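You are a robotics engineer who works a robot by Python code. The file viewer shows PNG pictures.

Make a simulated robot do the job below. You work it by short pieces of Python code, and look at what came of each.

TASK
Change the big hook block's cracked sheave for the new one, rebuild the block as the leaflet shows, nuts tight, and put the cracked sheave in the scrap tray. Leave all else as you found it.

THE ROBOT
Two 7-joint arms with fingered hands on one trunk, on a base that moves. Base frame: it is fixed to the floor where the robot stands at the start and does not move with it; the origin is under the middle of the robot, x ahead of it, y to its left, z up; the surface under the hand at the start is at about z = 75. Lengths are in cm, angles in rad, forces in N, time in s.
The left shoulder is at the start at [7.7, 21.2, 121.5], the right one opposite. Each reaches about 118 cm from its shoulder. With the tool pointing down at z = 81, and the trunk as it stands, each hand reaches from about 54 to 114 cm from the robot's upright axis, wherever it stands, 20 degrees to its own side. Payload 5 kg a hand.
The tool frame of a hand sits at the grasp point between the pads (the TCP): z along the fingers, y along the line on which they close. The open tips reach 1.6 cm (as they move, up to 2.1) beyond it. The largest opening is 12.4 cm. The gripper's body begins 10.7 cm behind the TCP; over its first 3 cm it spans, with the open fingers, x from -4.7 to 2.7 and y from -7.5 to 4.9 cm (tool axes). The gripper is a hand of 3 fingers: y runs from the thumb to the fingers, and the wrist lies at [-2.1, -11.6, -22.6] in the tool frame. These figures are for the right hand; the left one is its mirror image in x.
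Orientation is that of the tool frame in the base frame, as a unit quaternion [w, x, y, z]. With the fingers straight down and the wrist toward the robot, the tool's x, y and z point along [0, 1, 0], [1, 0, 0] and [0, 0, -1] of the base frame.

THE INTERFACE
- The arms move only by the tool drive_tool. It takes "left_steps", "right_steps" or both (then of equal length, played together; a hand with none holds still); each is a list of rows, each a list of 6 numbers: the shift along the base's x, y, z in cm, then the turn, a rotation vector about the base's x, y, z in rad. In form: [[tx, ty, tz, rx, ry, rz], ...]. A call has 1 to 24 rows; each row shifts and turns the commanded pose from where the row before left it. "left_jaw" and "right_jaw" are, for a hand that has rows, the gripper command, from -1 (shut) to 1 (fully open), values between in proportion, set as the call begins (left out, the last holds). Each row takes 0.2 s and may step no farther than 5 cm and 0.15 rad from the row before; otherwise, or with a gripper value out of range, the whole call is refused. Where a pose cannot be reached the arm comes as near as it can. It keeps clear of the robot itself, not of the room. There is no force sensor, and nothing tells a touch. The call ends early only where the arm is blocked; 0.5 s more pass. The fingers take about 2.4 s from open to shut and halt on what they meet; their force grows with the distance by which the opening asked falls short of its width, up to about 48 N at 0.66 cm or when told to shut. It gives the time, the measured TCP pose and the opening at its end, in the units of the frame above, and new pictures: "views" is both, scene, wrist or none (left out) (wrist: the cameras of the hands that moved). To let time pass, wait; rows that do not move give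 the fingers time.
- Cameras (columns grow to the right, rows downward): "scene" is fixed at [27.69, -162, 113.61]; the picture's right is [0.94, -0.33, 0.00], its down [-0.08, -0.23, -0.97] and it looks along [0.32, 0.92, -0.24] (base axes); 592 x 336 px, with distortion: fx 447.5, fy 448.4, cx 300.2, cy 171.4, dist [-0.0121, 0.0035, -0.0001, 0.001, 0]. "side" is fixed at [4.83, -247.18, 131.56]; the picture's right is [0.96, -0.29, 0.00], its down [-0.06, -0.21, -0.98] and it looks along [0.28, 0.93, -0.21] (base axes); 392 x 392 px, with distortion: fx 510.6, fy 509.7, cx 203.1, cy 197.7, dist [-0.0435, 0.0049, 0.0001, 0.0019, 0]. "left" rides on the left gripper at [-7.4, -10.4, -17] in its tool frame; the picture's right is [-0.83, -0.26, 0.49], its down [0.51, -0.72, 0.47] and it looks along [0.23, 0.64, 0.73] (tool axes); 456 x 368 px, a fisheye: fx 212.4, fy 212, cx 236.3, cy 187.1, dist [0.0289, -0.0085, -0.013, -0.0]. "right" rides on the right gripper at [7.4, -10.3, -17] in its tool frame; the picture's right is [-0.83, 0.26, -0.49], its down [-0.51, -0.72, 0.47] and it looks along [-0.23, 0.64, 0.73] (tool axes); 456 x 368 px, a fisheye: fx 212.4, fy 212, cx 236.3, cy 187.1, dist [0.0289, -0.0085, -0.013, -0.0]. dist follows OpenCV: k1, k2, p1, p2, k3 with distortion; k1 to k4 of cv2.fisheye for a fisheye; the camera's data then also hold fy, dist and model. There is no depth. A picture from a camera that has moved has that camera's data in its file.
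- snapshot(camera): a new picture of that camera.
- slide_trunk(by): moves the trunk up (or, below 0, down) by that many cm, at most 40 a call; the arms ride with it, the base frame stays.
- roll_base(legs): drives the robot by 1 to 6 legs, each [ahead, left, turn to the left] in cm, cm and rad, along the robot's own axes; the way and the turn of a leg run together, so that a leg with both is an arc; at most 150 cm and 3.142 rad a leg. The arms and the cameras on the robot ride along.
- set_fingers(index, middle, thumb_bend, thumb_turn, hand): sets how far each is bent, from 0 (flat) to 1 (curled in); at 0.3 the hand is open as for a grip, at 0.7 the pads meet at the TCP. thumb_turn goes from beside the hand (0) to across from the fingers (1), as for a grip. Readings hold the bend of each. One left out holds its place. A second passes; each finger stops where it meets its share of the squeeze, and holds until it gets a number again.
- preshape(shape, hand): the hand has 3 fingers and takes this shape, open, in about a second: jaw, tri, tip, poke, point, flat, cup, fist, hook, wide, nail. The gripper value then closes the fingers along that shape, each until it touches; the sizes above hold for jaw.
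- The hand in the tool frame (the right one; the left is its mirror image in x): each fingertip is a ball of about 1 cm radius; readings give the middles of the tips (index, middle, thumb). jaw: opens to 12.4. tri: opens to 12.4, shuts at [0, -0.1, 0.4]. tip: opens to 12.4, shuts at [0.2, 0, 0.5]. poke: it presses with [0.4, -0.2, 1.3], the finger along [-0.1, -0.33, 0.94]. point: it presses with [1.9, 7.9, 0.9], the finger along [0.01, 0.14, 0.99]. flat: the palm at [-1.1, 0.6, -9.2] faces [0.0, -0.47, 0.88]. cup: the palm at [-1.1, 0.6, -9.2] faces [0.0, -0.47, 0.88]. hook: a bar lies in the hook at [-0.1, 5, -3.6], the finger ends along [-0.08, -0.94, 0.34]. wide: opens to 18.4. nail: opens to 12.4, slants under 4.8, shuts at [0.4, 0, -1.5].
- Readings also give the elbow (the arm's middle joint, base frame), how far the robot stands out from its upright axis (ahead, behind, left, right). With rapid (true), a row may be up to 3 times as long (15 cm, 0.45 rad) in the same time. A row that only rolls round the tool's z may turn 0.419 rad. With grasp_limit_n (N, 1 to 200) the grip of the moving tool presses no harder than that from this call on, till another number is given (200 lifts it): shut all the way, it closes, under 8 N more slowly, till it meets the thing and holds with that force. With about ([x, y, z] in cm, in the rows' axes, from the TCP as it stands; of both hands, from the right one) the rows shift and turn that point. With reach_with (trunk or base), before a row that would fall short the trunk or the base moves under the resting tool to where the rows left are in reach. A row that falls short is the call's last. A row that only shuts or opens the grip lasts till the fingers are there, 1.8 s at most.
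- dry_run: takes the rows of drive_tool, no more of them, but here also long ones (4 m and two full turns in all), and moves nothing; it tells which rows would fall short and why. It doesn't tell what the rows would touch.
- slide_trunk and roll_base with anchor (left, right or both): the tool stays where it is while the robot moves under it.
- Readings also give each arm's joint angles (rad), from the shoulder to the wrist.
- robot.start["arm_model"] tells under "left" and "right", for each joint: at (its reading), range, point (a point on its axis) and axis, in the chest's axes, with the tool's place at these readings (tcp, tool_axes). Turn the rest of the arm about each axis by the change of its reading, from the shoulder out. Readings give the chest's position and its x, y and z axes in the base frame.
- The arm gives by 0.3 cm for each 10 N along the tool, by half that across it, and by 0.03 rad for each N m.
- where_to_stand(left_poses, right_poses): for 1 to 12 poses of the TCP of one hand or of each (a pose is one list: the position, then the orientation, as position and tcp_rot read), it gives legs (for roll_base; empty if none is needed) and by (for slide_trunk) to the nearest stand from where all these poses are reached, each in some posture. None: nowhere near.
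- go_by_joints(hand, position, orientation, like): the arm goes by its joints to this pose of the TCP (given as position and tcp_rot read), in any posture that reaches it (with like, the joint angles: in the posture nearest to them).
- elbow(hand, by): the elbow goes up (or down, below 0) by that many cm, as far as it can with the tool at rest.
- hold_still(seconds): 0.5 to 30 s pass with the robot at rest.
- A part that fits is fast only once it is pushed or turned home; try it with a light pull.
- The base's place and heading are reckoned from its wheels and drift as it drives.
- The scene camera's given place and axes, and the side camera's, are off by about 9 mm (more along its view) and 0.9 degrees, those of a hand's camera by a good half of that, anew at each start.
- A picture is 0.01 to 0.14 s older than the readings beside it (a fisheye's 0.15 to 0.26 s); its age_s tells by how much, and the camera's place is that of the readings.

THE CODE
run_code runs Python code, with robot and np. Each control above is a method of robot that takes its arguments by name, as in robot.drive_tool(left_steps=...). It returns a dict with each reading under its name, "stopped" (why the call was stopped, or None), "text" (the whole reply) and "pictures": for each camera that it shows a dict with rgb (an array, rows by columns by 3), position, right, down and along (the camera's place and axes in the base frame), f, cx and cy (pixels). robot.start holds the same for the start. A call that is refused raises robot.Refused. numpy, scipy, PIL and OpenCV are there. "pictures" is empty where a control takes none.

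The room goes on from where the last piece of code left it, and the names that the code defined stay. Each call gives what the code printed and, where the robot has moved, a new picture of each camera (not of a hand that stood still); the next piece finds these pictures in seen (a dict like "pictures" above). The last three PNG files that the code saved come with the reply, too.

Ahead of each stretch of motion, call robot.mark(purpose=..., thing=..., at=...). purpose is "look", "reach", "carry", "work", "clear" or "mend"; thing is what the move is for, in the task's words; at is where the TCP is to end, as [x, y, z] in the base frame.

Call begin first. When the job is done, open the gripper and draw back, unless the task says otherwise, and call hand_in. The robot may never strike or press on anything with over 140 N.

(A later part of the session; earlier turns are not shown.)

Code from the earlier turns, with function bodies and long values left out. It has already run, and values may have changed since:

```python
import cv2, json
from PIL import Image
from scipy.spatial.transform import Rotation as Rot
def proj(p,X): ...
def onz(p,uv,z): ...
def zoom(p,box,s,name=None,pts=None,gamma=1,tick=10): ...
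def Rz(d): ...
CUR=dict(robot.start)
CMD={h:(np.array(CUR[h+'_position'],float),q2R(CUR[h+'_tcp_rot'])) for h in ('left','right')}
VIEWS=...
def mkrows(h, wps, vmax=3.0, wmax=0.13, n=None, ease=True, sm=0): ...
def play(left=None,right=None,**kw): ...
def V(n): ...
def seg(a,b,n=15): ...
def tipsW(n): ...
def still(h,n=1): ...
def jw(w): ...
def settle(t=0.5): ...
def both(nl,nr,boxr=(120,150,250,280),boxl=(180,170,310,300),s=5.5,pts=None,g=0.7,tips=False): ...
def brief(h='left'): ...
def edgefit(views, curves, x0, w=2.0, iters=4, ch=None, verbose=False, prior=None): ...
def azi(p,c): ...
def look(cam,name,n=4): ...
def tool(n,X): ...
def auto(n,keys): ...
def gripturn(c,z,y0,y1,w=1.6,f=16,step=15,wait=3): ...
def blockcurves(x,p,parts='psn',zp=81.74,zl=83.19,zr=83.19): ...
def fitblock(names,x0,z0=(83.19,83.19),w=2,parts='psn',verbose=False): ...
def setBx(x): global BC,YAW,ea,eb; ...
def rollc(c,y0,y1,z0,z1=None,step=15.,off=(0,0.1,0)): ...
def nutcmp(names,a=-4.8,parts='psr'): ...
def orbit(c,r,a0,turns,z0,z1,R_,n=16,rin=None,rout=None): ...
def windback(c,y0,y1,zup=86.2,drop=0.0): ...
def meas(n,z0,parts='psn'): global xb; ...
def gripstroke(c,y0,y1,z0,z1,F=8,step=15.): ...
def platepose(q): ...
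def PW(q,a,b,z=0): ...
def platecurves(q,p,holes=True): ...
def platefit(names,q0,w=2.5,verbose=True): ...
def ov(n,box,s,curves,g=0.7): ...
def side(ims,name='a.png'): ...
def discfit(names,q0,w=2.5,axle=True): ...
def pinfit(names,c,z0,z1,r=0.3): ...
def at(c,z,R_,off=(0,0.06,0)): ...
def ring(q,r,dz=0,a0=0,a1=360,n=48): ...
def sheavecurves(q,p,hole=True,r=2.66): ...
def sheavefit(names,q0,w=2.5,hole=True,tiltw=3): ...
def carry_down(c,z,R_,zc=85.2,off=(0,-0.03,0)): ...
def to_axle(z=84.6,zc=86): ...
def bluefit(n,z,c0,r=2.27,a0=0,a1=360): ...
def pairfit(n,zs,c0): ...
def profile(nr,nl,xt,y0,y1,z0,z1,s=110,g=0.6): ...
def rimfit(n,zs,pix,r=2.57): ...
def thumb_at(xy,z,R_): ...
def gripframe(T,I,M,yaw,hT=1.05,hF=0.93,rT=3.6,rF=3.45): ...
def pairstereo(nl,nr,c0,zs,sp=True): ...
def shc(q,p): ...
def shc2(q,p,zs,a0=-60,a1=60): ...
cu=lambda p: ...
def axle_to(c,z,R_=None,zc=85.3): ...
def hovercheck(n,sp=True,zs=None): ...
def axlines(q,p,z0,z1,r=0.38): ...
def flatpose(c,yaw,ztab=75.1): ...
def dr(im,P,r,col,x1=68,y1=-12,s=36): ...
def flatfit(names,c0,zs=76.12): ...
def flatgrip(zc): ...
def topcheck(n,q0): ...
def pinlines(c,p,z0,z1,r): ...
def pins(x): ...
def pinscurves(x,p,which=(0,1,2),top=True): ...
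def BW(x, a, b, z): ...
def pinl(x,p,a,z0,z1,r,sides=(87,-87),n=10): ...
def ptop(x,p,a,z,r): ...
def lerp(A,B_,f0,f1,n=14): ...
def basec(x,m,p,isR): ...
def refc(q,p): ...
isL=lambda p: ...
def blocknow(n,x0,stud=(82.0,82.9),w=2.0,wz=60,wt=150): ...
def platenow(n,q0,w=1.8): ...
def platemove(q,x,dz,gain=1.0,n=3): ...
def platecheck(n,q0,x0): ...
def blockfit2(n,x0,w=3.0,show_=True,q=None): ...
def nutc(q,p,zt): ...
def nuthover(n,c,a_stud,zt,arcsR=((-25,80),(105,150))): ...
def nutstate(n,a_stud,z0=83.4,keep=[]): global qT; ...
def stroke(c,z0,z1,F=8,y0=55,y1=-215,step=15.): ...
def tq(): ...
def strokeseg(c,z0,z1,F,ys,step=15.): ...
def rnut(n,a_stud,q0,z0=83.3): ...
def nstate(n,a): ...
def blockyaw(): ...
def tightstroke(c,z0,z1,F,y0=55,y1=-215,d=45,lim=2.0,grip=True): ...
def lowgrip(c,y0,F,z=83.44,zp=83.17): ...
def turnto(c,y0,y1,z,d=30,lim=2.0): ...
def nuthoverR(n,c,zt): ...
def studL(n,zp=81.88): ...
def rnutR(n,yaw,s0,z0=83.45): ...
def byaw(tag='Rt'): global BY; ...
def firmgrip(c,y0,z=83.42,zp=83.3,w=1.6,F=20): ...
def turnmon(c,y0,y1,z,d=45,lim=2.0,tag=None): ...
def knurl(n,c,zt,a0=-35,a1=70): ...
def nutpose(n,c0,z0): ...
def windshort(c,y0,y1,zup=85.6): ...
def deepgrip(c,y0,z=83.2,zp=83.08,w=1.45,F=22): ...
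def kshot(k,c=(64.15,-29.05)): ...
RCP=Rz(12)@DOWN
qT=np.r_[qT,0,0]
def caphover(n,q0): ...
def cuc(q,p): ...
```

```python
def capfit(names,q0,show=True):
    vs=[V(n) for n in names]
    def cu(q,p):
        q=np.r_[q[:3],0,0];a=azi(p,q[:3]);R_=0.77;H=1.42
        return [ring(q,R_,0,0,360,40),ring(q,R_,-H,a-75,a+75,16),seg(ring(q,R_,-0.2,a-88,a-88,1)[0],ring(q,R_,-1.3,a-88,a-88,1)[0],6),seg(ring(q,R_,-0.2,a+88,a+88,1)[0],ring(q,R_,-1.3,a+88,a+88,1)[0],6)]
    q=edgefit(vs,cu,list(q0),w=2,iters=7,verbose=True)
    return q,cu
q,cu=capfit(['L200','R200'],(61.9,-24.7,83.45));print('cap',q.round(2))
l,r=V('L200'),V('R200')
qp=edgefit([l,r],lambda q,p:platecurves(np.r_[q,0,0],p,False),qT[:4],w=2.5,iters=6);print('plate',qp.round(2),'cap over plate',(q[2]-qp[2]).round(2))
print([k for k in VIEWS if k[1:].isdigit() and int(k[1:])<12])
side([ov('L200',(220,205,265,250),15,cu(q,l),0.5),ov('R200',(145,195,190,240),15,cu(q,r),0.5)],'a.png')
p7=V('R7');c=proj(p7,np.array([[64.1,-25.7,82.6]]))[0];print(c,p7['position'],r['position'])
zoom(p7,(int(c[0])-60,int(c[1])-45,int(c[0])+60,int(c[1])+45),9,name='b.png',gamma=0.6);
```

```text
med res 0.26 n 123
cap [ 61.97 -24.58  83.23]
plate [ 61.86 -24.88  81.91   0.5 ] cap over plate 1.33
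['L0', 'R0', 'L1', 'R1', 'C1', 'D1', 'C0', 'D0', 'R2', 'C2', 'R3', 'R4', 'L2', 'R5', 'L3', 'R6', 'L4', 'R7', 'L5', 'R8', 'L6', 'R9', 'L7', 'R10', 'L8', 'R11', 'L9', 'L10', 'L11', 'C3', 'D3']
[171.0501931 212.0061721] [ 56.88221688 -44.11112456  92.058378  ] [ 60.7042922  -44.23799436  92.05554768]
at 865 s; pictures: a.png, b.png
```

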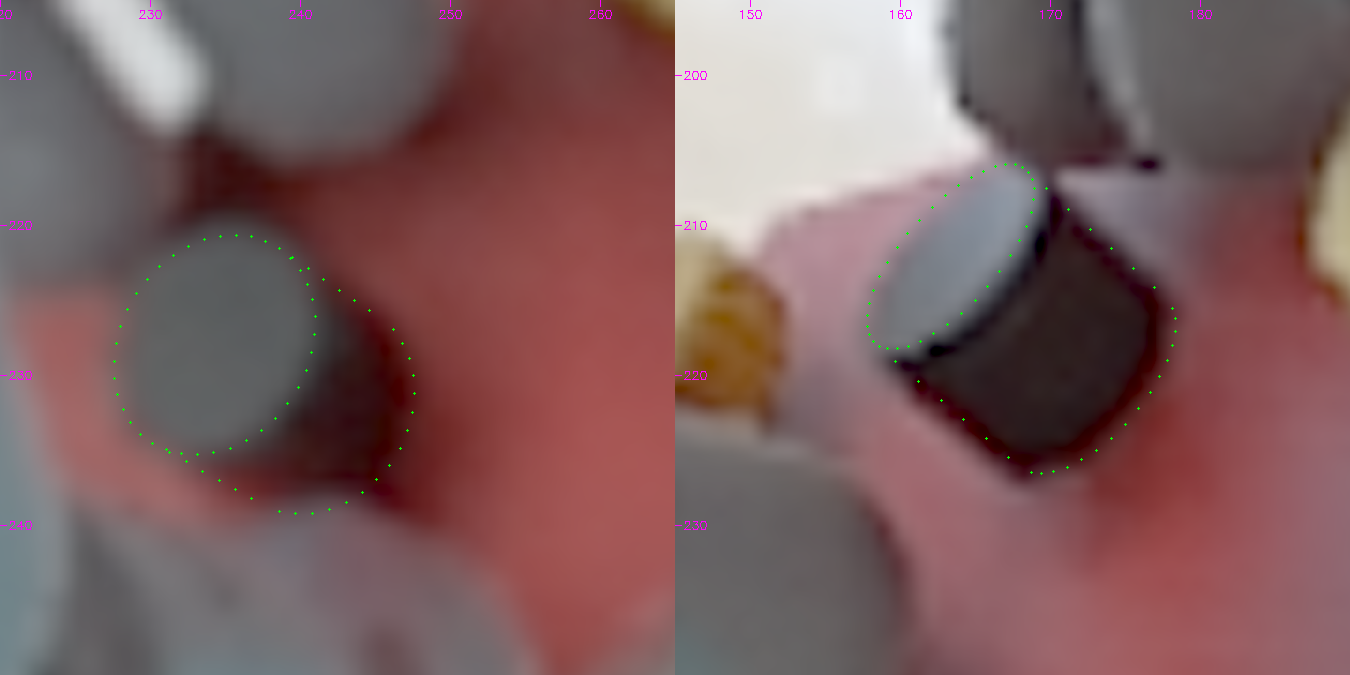

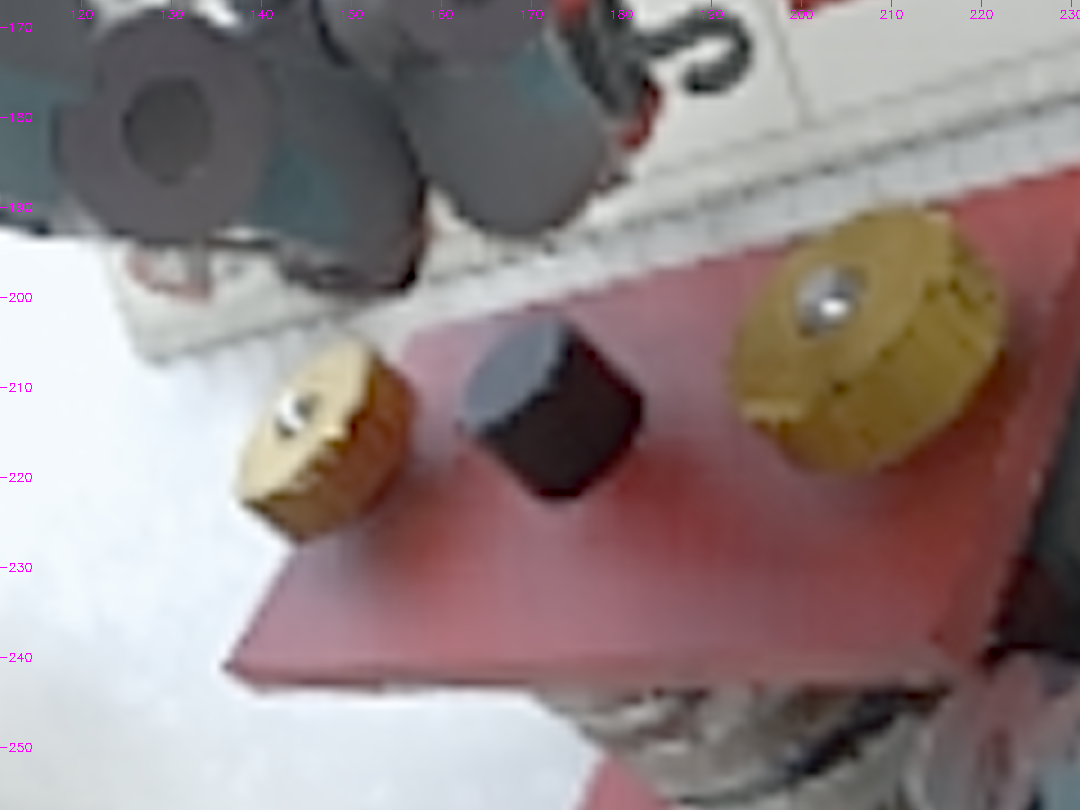

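```python
capc=np.array([61.92,-24.66,83.28]);tc=tool('L200',capc);print(tc)
p0,R0=CMD['left'];th=np.array(CUR['left_fingertips'][2])
d=R0@np.array([tc[0]-th[0],tc[1]-th[1],0]);print(d)
ph=np.r_[(p0+d)[:2],84.95]
robot.mark(purpose='reach',thing='axle cap',at=list(ph+[0,0,0.25]))
play(left=mkrows('left',[(np.r_[p0[:2],84.9],R0),(np.r_[(p0+0.35*d)[:2],85.4],R0),(np.r_[(p0+0.8*d)[:2],85.35],R0),(ph,R0)],n=8),grasp_limit_n=3);settle();brief()
both('L201','R201',boxr=(125,170,205,250),boxl=(205,195,285,275),s=8.5,g=0.55,tips=True);print(tipsW('L201').round(2))
```

```text
[0.02 0.08 0.09]
[2.42580605 0.51562099 0.        ]
left t 868.0 cmd [ 64.22 -24.    84.95] err [-0.11 -0.25  0.3 ] rot [ 0.003  0.    -0.004] w 2.69 tips [[-1.13, 2.27, 0.43], [1.21, 2.28, 0.49], [0.02, -2.4, 0.37]]
[[ 66.57 -24.9   84.79]
 [ 66.1  -22.61  84.73]
 [ 61.76 -24.73  84.85]]
at 868 s; pictures: scene, left, side, a.png
```

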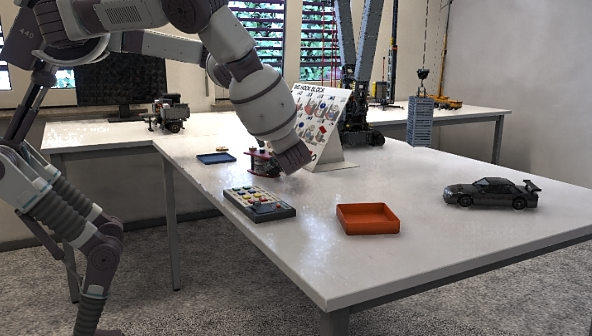

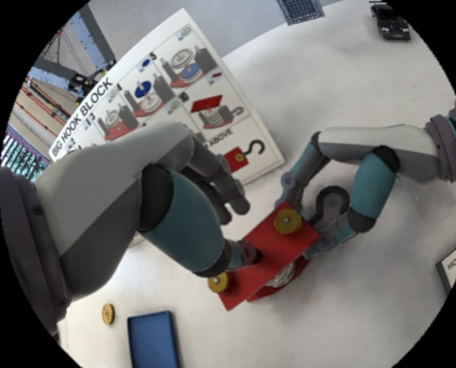

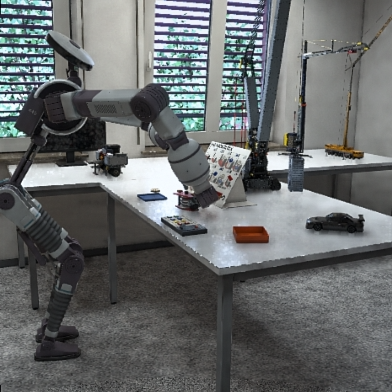

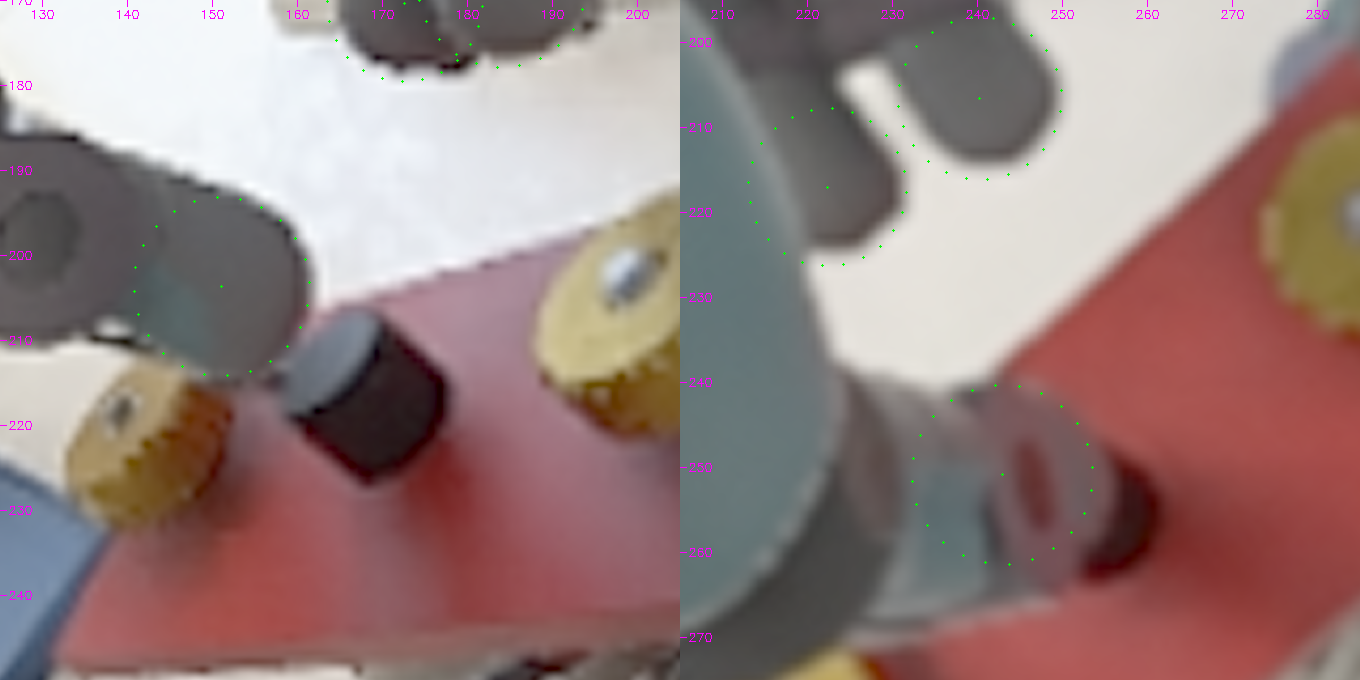

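```python
robot.mark(purpose='work',thing='axle cap',at=[64.3,-24.1,84.5])
play(left=mkrows('left',[((64.35,-23.93,83.7),R0)],n=5),grasp_limit_n=40);settle();brief()
both('L202','R202',boxr=(125,170,205,250),boxl=(205,195,285,275),s=8.5,g=0.55,tips=True);print(tipsW('L202').round(2),VIEWS['L202']['tp'])
```

```text
left t 869.7 cmd [ 64.35 -23.93  83.7 ] err [-0.28 -0.43  1.04] rot [-0.004  0.008 -0.002] w 2.47 tips [[-1.13, 2.27, 0.43], [1.21, 2.28, 0.49], [0.05, -2.37, 0.41]]
[[ 66.54 -24.95  84.34]
 [ 66.07 -22.66  84.27]
 [ 61.76 -24.74  84.4 ]] [ 64.09208214 -24.30664454  84.78395466]
at 870 s; pictures: scene, left, side, a.png
```

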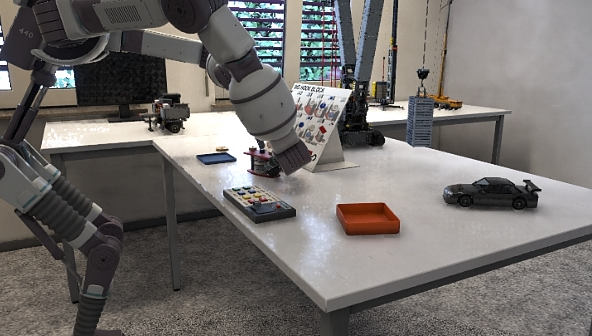

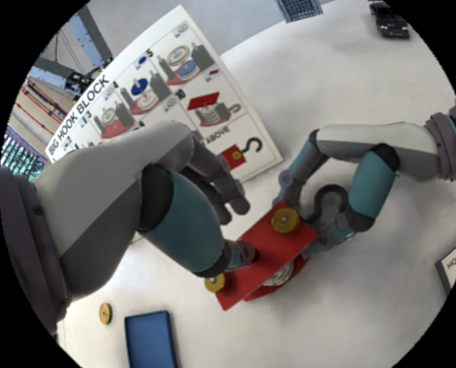

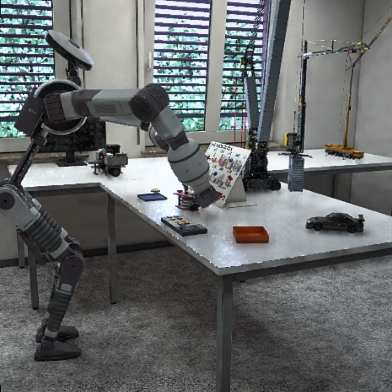

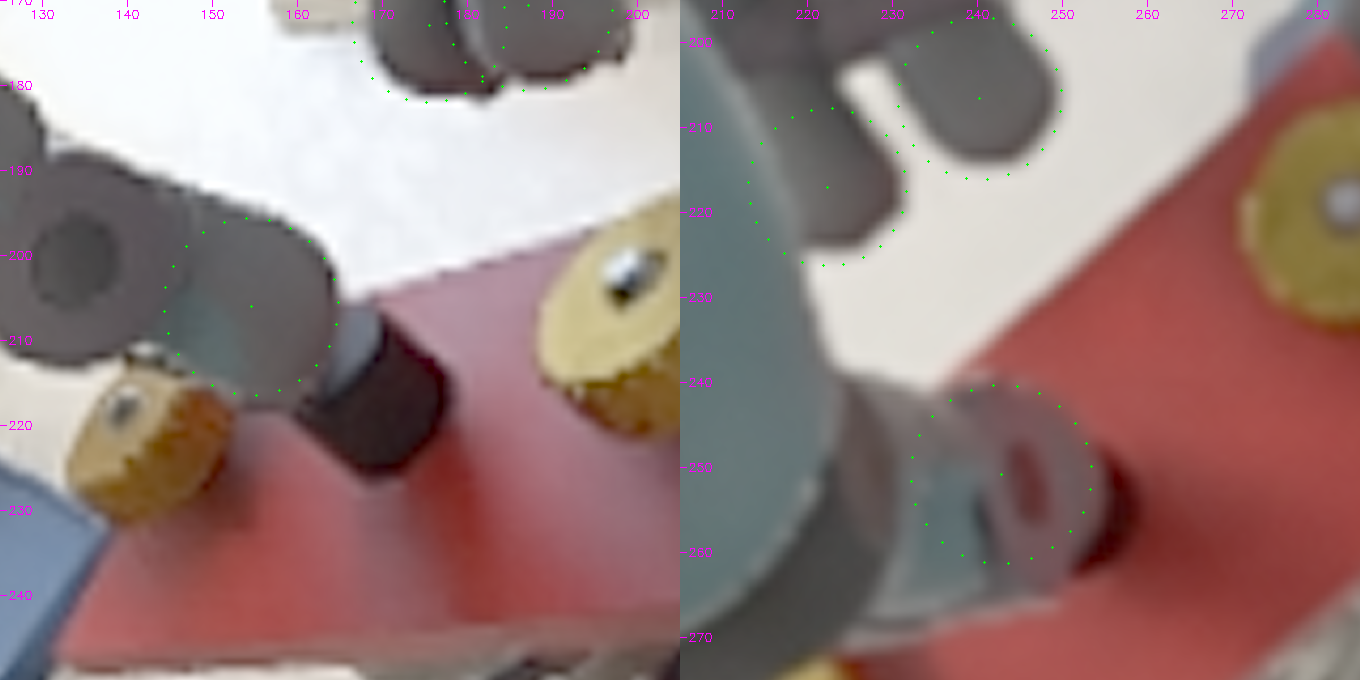

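```python
print(CUR['chest position'],CUR['chest axes'],CUR['trunk travel left (down, up)'],CUR['robot x, y, heading'],CUR['stands out'])
print(CUR['left_elbow'],CUR['right_elbow'],CUR['right_joint angles'])
print('start',robot.start['left_position'],robot.start['left_tcp_rot'],robot.start['right_position'],robot.start['right_tcp_rot'])
look('scene','C202');look('side','D202')
c=V('C202');d=V('D202')
zoom(c,(200,120,420,250),6,name='a.png',gamma=0.8)
zoom(d,(130,170,290,260),8,name='b.png',gamma=0.8)
Image.fromarray(zoom(V('R202'),(0,0,456,368),2.6,tick=50)).save('c.png')
```

```text
[5.83, -0.04, 122.59] [[0.8751, -0.0001, -0.484], [0.0, 1.0, -0.0003], [0.484, 0.0003, 0.8751]] [-41.0, 15.4] [0.13, 0.43, -0.001] [73.8, 26.8, 28.5, 65.7]
[54.7, 19.35, 112.05] [39.69, -56.89, 124.49] [-0.871, 2.274, 0.333, 1.487, 0.717, 0.969, 1.812]
start [71.03, -2.57, 90.73] [-0.001, 0.707, 0.707, -0.001] [44.14, -53.46, 89.34] [0.0, 0.708, 0.707, 0.001]
at 870 s; pictures: a.png, b.png, c.png
```

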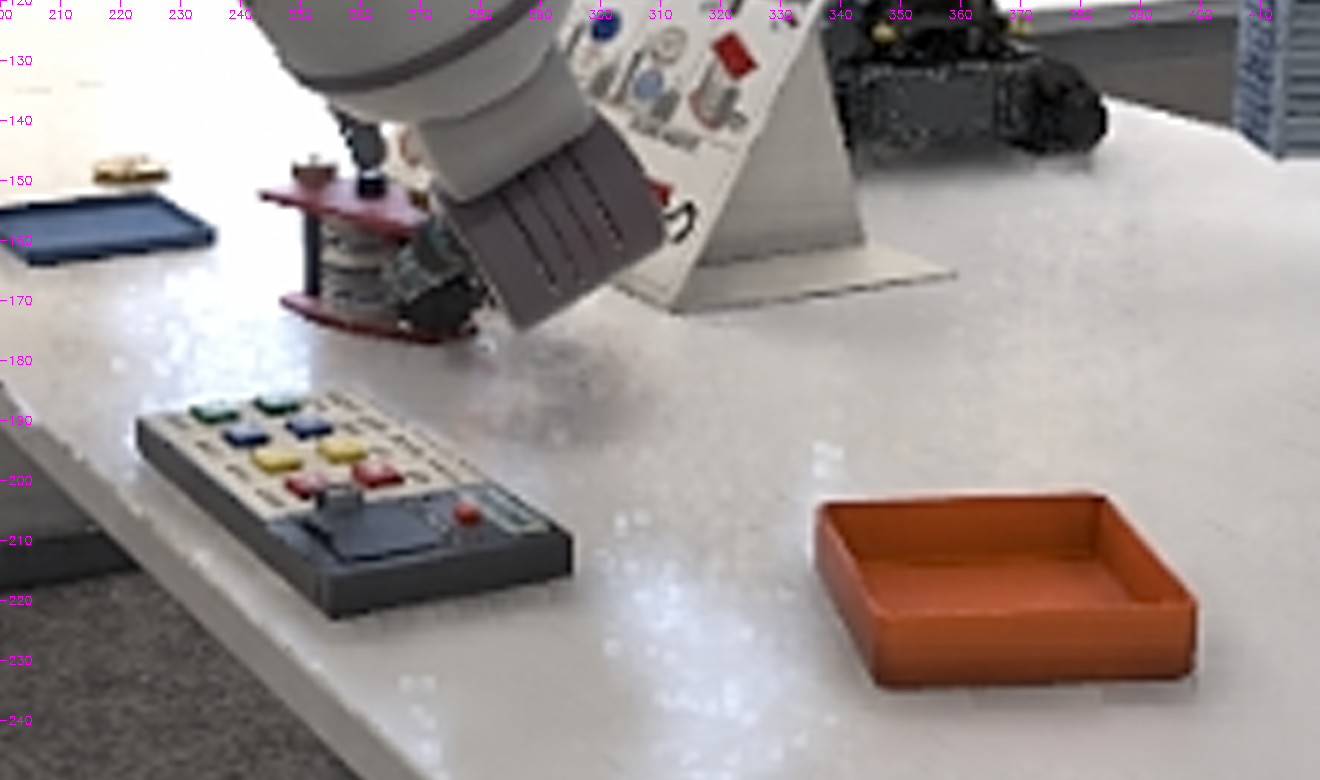

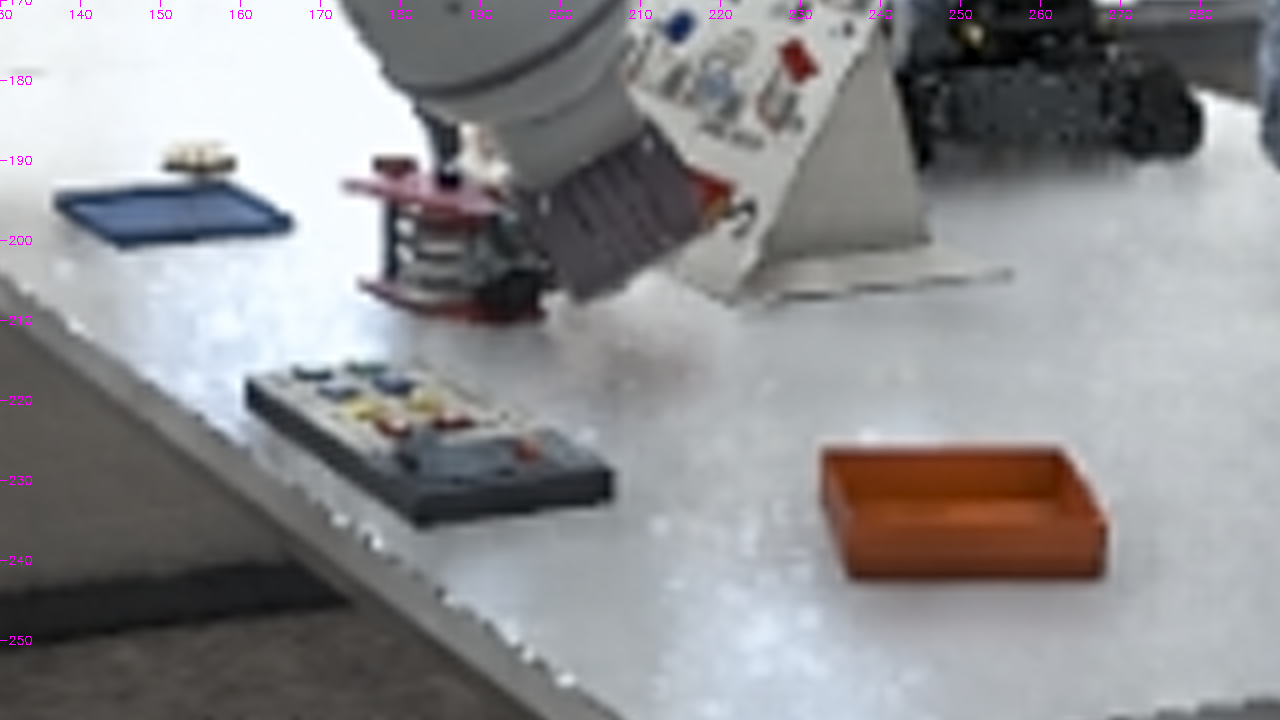

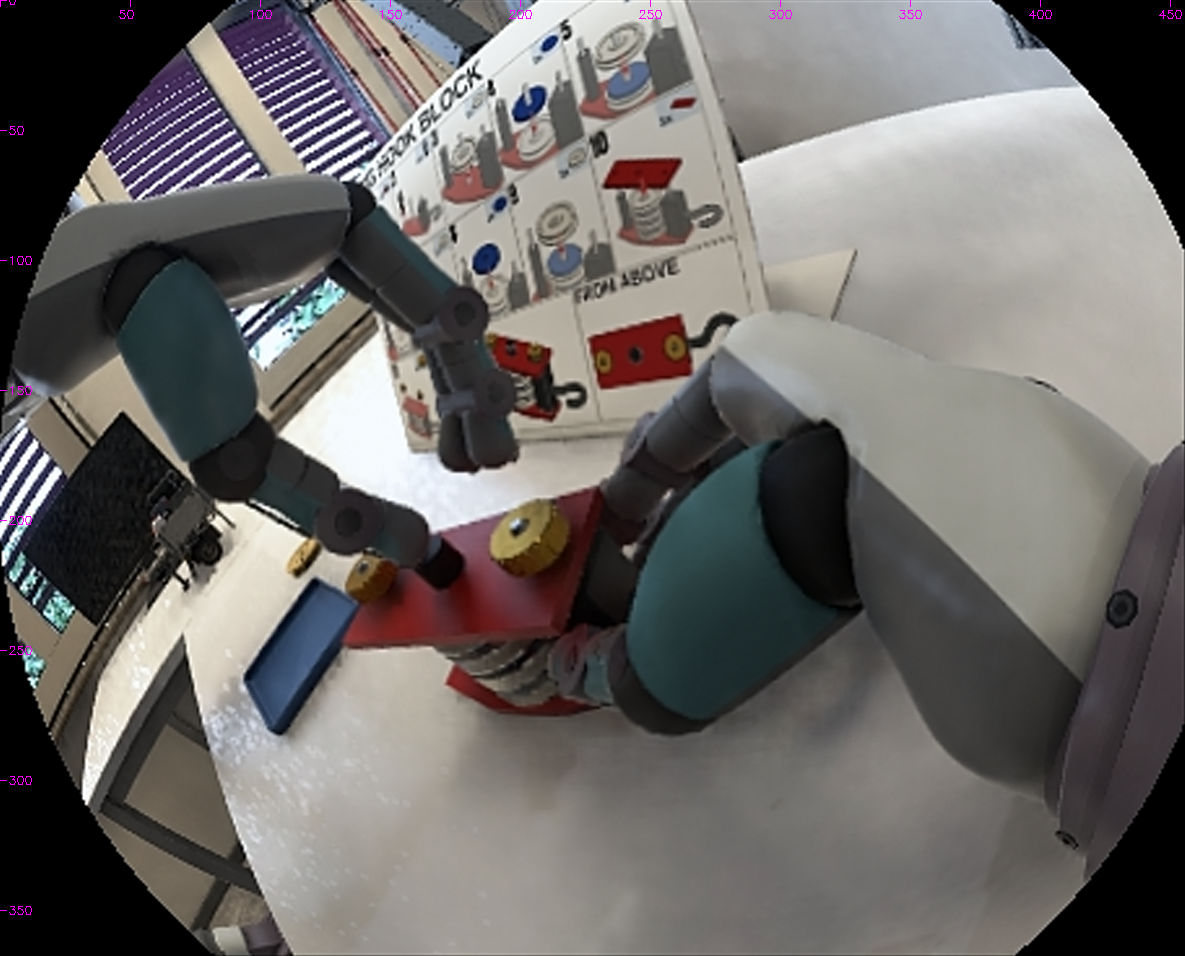

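```python
cs={'NL':((344.8,222.2),(234.6,234.8)),'NR':((399.2,220.0),(268.2,235.0)),'FR':((383.8,202.2),(262.6,226.3)),'FL':((336.3,204.3),(232.9,226.3))}
print('bottom scene',onz(c,(346,234.3),75.1),onz(c,(399,232.5),75.1))
print('bottom side',onz(d,(236,242.2),75.1),onz(d,(268,242.2),75.1))
for k,(a,b) in cs.items():
    print(k,onz(c,a,78.3).round(1),onz(d,b,78.3).round(1))
# check of the fixed cameras on the block
print(proj(c,np.array([[61.9,-24.7,83.28],[55.4,16.55,76.1]])),proj(d,np.array([[61.9,-24.7,83.28],[55.4,16.55,76.1]])))
# which earlier wrist views saw the tray
T0=np.array([[73,-73,77.]])
for n in VIEWS:
    if n[0] in 'LR':
        p=V(n);v=T0[0]-np.array(p['position']);ca=v@np.array(p['along'])/np.linalg.norm(v)
        if ca>0.55:
            u=proj(p,T0)[0]
            if 20<u[0]<436 and 10<u[1]<358: print(n,u.round(0),np.linalg.norm(v).round(0),end='; ')
```

```text
bottom scene [ 66.14245029 -80.43303044  75.1       ] [ 77.60622361 -83.30021251  75.1       ]
bottom side [ 66.12504224 -79.99463681  75.1       ] [ 77.2589334  -83.36358434  75.1       ]
NL [ 65.4 -81.2  78.3] [ 65.2 -81.1  78.3]
NR [ 77.1 -83.9  78.3] [ 76.6 -84.8  78.3]
FR [ 79.9 -72.2  78.3] [ 79.2 -73.5  78.3]
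FL [ 68.4 -69.9  78.3] [ 68.4 -70.3  78.3]
[[262.15142441 148.43608804]
 [221.66447044 146.90988989]] [[186.47953676 191.16274352]
 [155.56147598 189.90567233]]
R0 [303. 184.] 55.0; R1 [382. 216.] 45.0; L14 [201. 104.] 66.0; L15 [201. 104.] 66.0; L16 [160. 139.] 66.0; L17 [154. 135.] 65.0; L18 [156. 136.] 66.0; L19 [157. 136.] 66.0; L20 [228. 171.] 83.0; L21 [155. 142.] 66.0; L22 [150. 138.] 65.0; L23 [152. 140.] 65.0; L24 [152. 140.] 65.0; L25_0 [152. 140.] 65.0; L25_1 [152. 140.] 65.0; L25_2 [152. 140.] 65.0; L26 [150. 137.] 65.0; L27 [107. 147.] 73.0; L28 [107. 146.] 73.0; L29 [217. 168.] 80.0; L30 [217. 168.] 80.0; L31 [ 96. 258.] 69.0; L32 [ 86. 254.] 68.0; L34 [ 89. 256.] 68.0; L35 [ 85. 254.] 67.0; L37 [ 90. 253.] 68.0; L41 [ 90. 267.] 69.0; L42 [ 83. 263.] 68.0; L44 [ 82. 263.] 68.0; L45 [ 83. 264.] 68.0; L46 [ 83. 264.] 68.0; L47 [243.  57.] 67.0; L51 [ 83. 264.] 68.0; L69 [ 93. 270.] 59.0; L84 [206.  57.] 77.0; L85 [212.  64.] 78.0; L154 [205.  55.] 77.0; L155 [204.  55.] 77.0; L174 [231.  64.] 67.0; L190 [240.  73.] 64.0; L191 [240.  73.] 64.0; L192 [236.  67.] 63.0; L193 [236.  67.] 63.0;
at 870 s; pictures: none, as the robot has not moved
```

```python
def traypts(q):
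    cx,cy,yaw,s,h=q;R_=Rz(np.degrees(yaw))
    C=[np.r_[cx,cy,0]+R_@np.array([a*s/2,b*s/2,0]) for a,b in((-1,-1),(1,-1),(1,1),(-1,1))]
    return C
def traycurves(q):
    C=traypts(q);out=[]
    for i in range(4):
        for z in(75.1,75.1+q[4]): out.append(seg(C[i]+[0,0,z],C[(i+1)%4]+[0,0,z],14))
    return out
q=[72.7,-76.5,np.radians(-14),12,3.2]
ims=[]
for n in('R0','R1'):
    p=V(n);u=proj(p,np.array([[72.7,-76.5,77]]))[0];box=(int(u[0])-55,int(u[1])-55,int(u[0])+55,int(u[1])+55)
    ims.append(ov(n,box,6.5,traycurves(q),0.8))
side(ims,'a.png')
print(V('R0')['position'],V('R1')['position'])
```

```text
[ 34.24282987 -46.90341395 106.28567627] [ 46.43714337 -53.0904555  106.805576  ]
at 870 s; pictures: a.png
```

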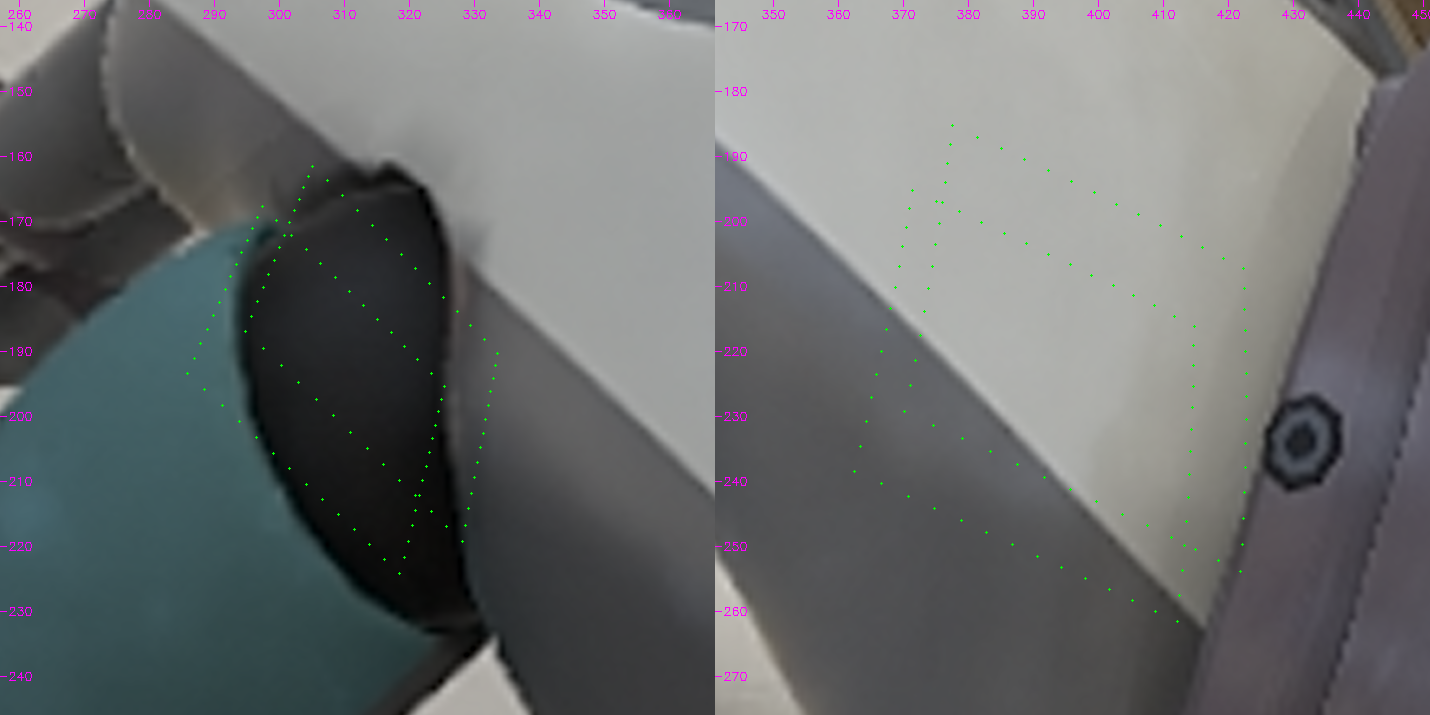

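```python
ims=[]
for n in('L14','L47','L84','L154','L20','L16'):
    p=V(n);u=proj(p,np.array([[72.7,-76.5,77]]))[0];box=(int(u[0])-32,int(u[1])-32,int(u[0])+32,int(u[1])+32)
    im=ov(n,box,7,traycurves(q),0.8);cv2.putText(im,n,(10,440),0,0.7,(0,255,0),2);ims.append(im)
Image.fromarray(np.vstack([np.hstack(ims[:3]),np.hstack(ims[3:])])).save('a.png')
```

```text
at 870 s; pictures: a.png
```

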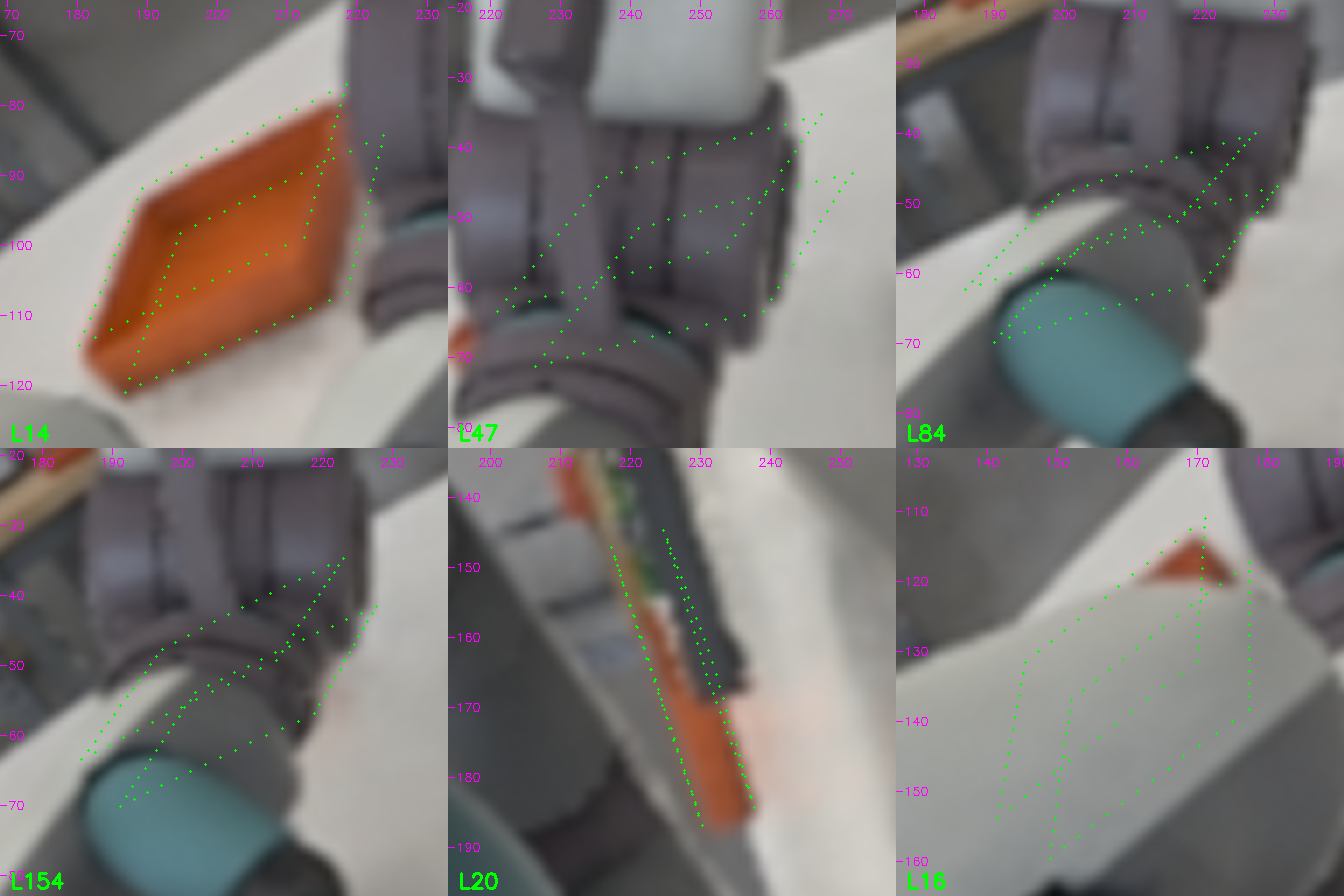

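```python
print([(n,VIEWS[n]['tp'].round(1).tolist()) for n in VIEWS if n[0]=='L' and 'tips' in VIEWS[n] and VIEWS[n]['tips'][2][2]<-1.2 and VIEWS[n]['tips'][0][1]<5.2 and VIEWS[n]['tips'][0][1]>4.2 and ('R'+n[1:]) in VIEWS])
zoom(c,(20,30,400,200),3.5,name='a.png',gamma=0.8,tick=20)
for nm,a,b in [('truck',(172,132),(108,178)),('table corner',(153,139),(98,186))]:
    print(nm,onz(c,a,75.1).round(0),onz(d,b,75.1).round(0))
```

```text
[('L126', [50.3, 18.4, 75.2]), ('L127', [50.3, 18.4, 75.9]), ('L130', [49.9, 18.2, 75.3]), ('L132', [50.1, 18.2, 76.7]), ('L133', [54.4, 15.3, 76.2]), ('L147', [51.6, -27.1, 80.7]), ('L149', [51.6, -27.1, 77.0]), ('L150', [61.1, -25.9, 83.6]), ('L151', [60.9, -25.8, 83.3]), ('L152', [60.8, -25.6, 81.6])]
truck [39. 66. 75.] [35. 66. 75.]
table corner [29. 49. 75.] [27. 42. 75.]
at 870 s; pictures: a.png
```

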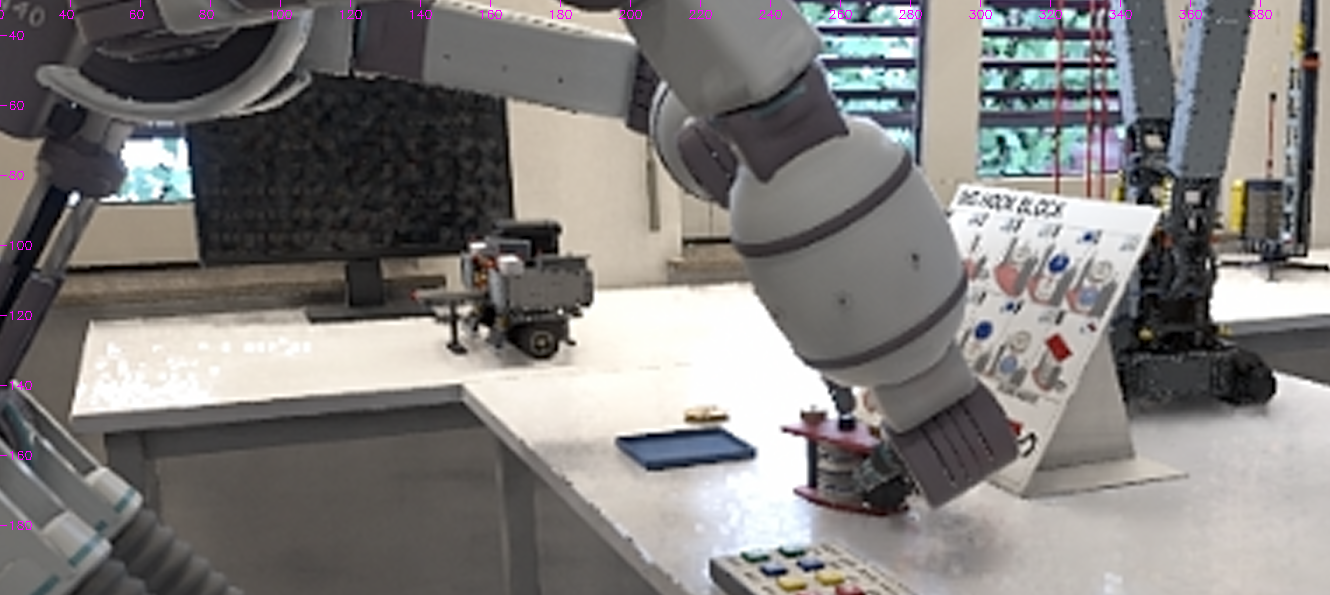

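```python
p=V('R150');v=VIEWS['L150'];print(v['tp'],v['tips'],np.array(p['position']).round(1))
Rt=v['tR'];fd=Rt[:,1].copy();fd[2]=0;fd/=np.linalg.norm(fd);print('finger dir',fd)
T=tipsW('L150');print(T.round(2))
# resample the picture on the vertical plane through the thumb tip along the finger direction
s=45;u=np.arange(-14,10,1/s);w=np.arange(14,-3,-1/s);U,W_=np.meshgrid(u,w)
X=T[2][None,None,:]+U[...,None]*fd+W_[...,None]*np.array([0,0,1.])
uv=proj(p,X.reshape(-1,3)).reshape(U.shape+(2,)).astype(np.float32)
im=np.clip(cv2.remap(np.asarray(p['rgb']).astype(np.float32),uv[...,0],uv[...,1],cv2.INTER_CUBIC),0,255);im=np.ascontiguousarray((255*(im/255)**0.7).astype(np.uint8))
for a in range(-14,10):
    for b in range(-3,14): cv2.circle(im,(int((a+14)*s),int((14-b)*s)),2 if (a%5 or b%5) else 4,(0,255,0),-1)
Image.fromarray(im).save('a.png')
```

```text
[ 61.08982363 -25.88276283  83.61321461] [[-0.86, 4.71, 0.68], [1.61, 4.73, 0.48], [-0.27, -1.63, -1.52]] [ 60.7 -44.2  92.2]
finger dir [0.8922403 0.4515609 0.       ]
[[ 65.67 -24.55  84.41]
 [ 64.53 -22.35  84.54]
 [ 59.39 -26.99  84.58]]
at 870 s; pictures: a.png
```

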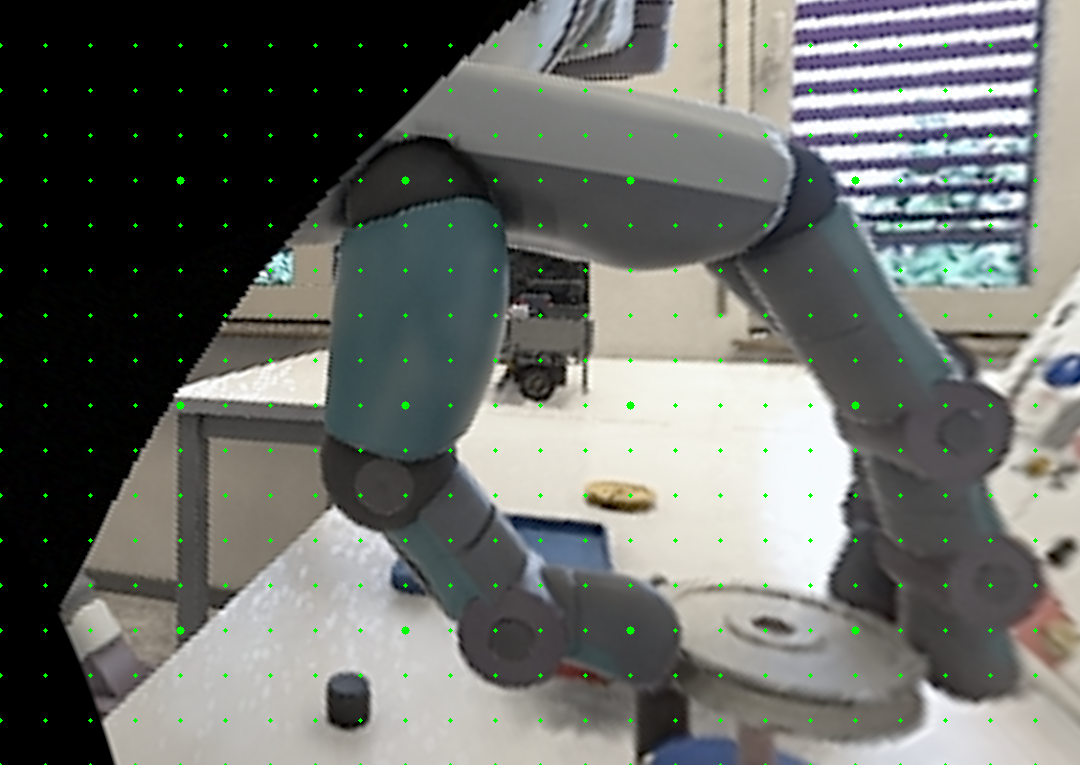

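```python
Mw=np.diag([1.,-1,1]);Mt=np.diag([-1.,1,1])
def flatposeR(c,yaw,ztab=75.1):
    p,R_=flatpose(np.array([c[0],-c[1]]),-yaw,ztab);return Mw@p,Mw@R_@Mt
def longrows(h,wps):
    p,R_=CMD[h];rows=[]
    for q,Q in wps:
        rows.append(list(np.array(q,float)-p)+list(Rot.from_matrix(Q@R_.T).as_rotvec()));p,R_=np.array(q,float),Q
    return rows
print('leaflet corner',onz(c,(312,172),75.1).round(1),onz(d,(222,208),75.1).round(1))
pL,RL=CMD['left']
wl=[(pL+[0,0,3],RL),((59,-12,93),RL),((55,48,98),RL)]
print(robot.dry_run(left_steps=longrows('left',wl))['text'])
pr,Rr=CMD['right'];ax=np.array([61.85,-24.8,0]);ax0=np.array([64.1,-25.7,0])
pr1=ax0+Rz(-19.9)@(pr-ax);Rr1=Rz(-19.9)@Rr;print(pr1)
cs_=np.array([55.4,16.55])
for yaw in(-25,0,20):
    ps,Rs=flatposeR(cs_,yaw);pt,Rt=flatposeR(np.array([73,-77]),-59)
    wr=[(pr1,Rr1),(pr1-4*Rr1[:,2]+[0,0,1],Rr1),((60,-30,93),Rr1),(ps+[0,0,14],Rs),(ps,Rs),(ps+[0,0,14],Rs),((58,-40,93),Rz(-20)@Rs if yaw>-10 else Rs),(pt+[0,0,10],Rt),(pt,Rt)]
    print(yaw,robot.dry_run(right_steps=longrows('right',wr))['text'])
```

```text
leaflet corner [ 77.7 -28.9  75.1] [ 77.8 -28.7  75.1]
every row is in reach
left fingertips at the last pose, as now bent (base frame): [[57.5, 47.1, 97.8], [57.0, 49.5, 97.8], [52.6, 47.4, 97.9]]
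[ 65.0420825 -30.7701757  78.65     ]
-25 right hand would fall short: row 4, 5, 6, 7 (row 4: the arm would meet the other arm; short by 38.9 cm and 1.047 rad; another posture of the arm reaches the last pose; with reach_with the robot looks for a place from which the rows are in reach)
right fingertips at the last pose, as now bent (base frame): [[74.4, -76.8, 75.3], [72.4, -78.1, 75.2], [71.5, -73.5, 74.1]]
0 right hand would fall short: row 4, 5, 6, 7 (row 4: the arm would meet the other arm; short by 37.8 cm and 0.89 rad; another posture of the arm reaches the last pose; with reach_with the robot looks for a place from which the rows are in reach)
right fingertips at the last pose, as now bent (base frame): [[74.4, -76.8, 75.3], [72.4, -78.1, 75.2], [71.5, -73.5, 74.1]]
20 right hand would fall short: row 4, 5, 6, 7 (row 4: the arm would meet the other arm; short by 36.8 cm and 0.855 rad; another posture of the arm reaches the last pose; with reach_with the robot looks for a place from which the rows are in reach)
right fingertips at the last pose, as now bent (base frame): [[74.4, -76.8, 75.3], [72.4, -78.1, 75.2], [71.5, -73.5, 74.1]]
at 870 s; pictures: scene, side
```

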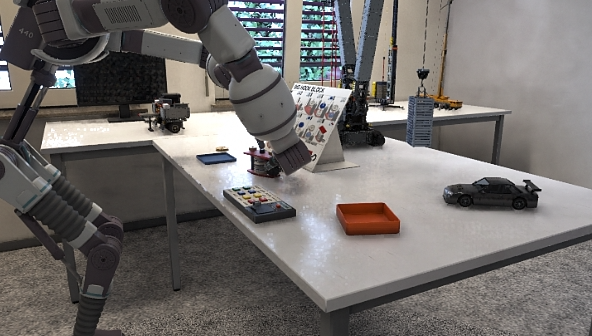

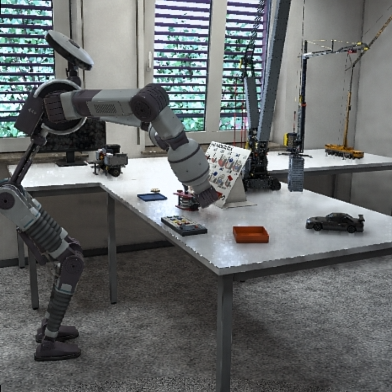

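```python
Z=[0,0,0,0,0,0]
for lrest in ((55,48,98),):
  wl=[(pL+[0,0,3],RL),((59,-12,93),RL),(lrest,RL)]
  for yaw in(-25,0,20):
    ps,Rs=flatposeR(cs_,yaw);pt,Rt=flatposeR(np.array([73,-77]),-59)
    wr=[(pr1,Rr1),(pr1-4*Rr1[:,2]+[0,0,1],Rr1),((60,-30,93),Rr1),(ps+[0,0,14],Rs),(ps,Rs),(ps+[0,0,14],Rs),((58,-40,93),Rz(-20)@Rs if yaw>-10 else Rs),(pt+[0,0,10],Rt),(pt,Rt)]
    a=longrows('left',wl)+[Z]*9;b=[Z]*3+longrows('right',wr)
    print(yaw,robot.dry_run(left_steps=a,right_steps=b)['text'])
```

```text
-25 right hand would fall short: row 7, 8, 9, 10 (row 7: joint 1, 2 at its end (1 is at the shoulder); short by 15.0 cm and 0.401 rad; another posture of the arm reaches the last pose; with reach_with the robot looks for a place from which the rows are in reach)
left fingertips at the last pose, as now bent (base frame): [[57.5, 47.1, 97.8], [57.0, 49.5, 97.8], [52.6, 47.4, 97.9]]
right fingertips at the last pose, as now bent (base frame): [[74.4, -76.8, 75.3], [72.4, -78.1, 75.2], [71.5, -73.5, 74.1]]
0 right hand would fall short: row 7, 8, 9, 10, 11 (row 7: joint 1, 2 at its end (1 is at the shoulder); short by 11.2 cm and 0.262 rad; another posture of the arm reaches the last pose; with reach_with the robot looks for a place from which the rows are in reach)
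left fingertips at the last pose, as now bent (base frame): [[57.5, 47.1, 97.8], [57.0, 49.5, 97.8], [52.6, 47.4, 97.9]]
right fingertips at the last pose, as now bent (base frame): [[74.4, -76.8, 75.3], [72.4, -78.1, 75.2], [71.5, -73.5, 74.1]]
20 right hand would fall short: row 7, 8, 9, 10, 11 (row 7: joint 1, 2 at its end (1 is at the shoulder); short by 7.4 cm and 0.175 rad; another posture of the arm reaches the last pose; with reach_with the robot looks for a place from which the rows are in reach)
left fingertips at the last pose, as now bent (base frame): [[57.5, 47.1, 97.8], [57.0, 49.5, 97.8], [52.6, 47.4, 97.9]]
right fingertips at the last pose, as now bent (base frame): [[74.4, -76.8, 75.3], [72.4, -78.1, 75.2], [71.5, -73.5, 74.1]]
at 870 s; pictures: scene, side
```

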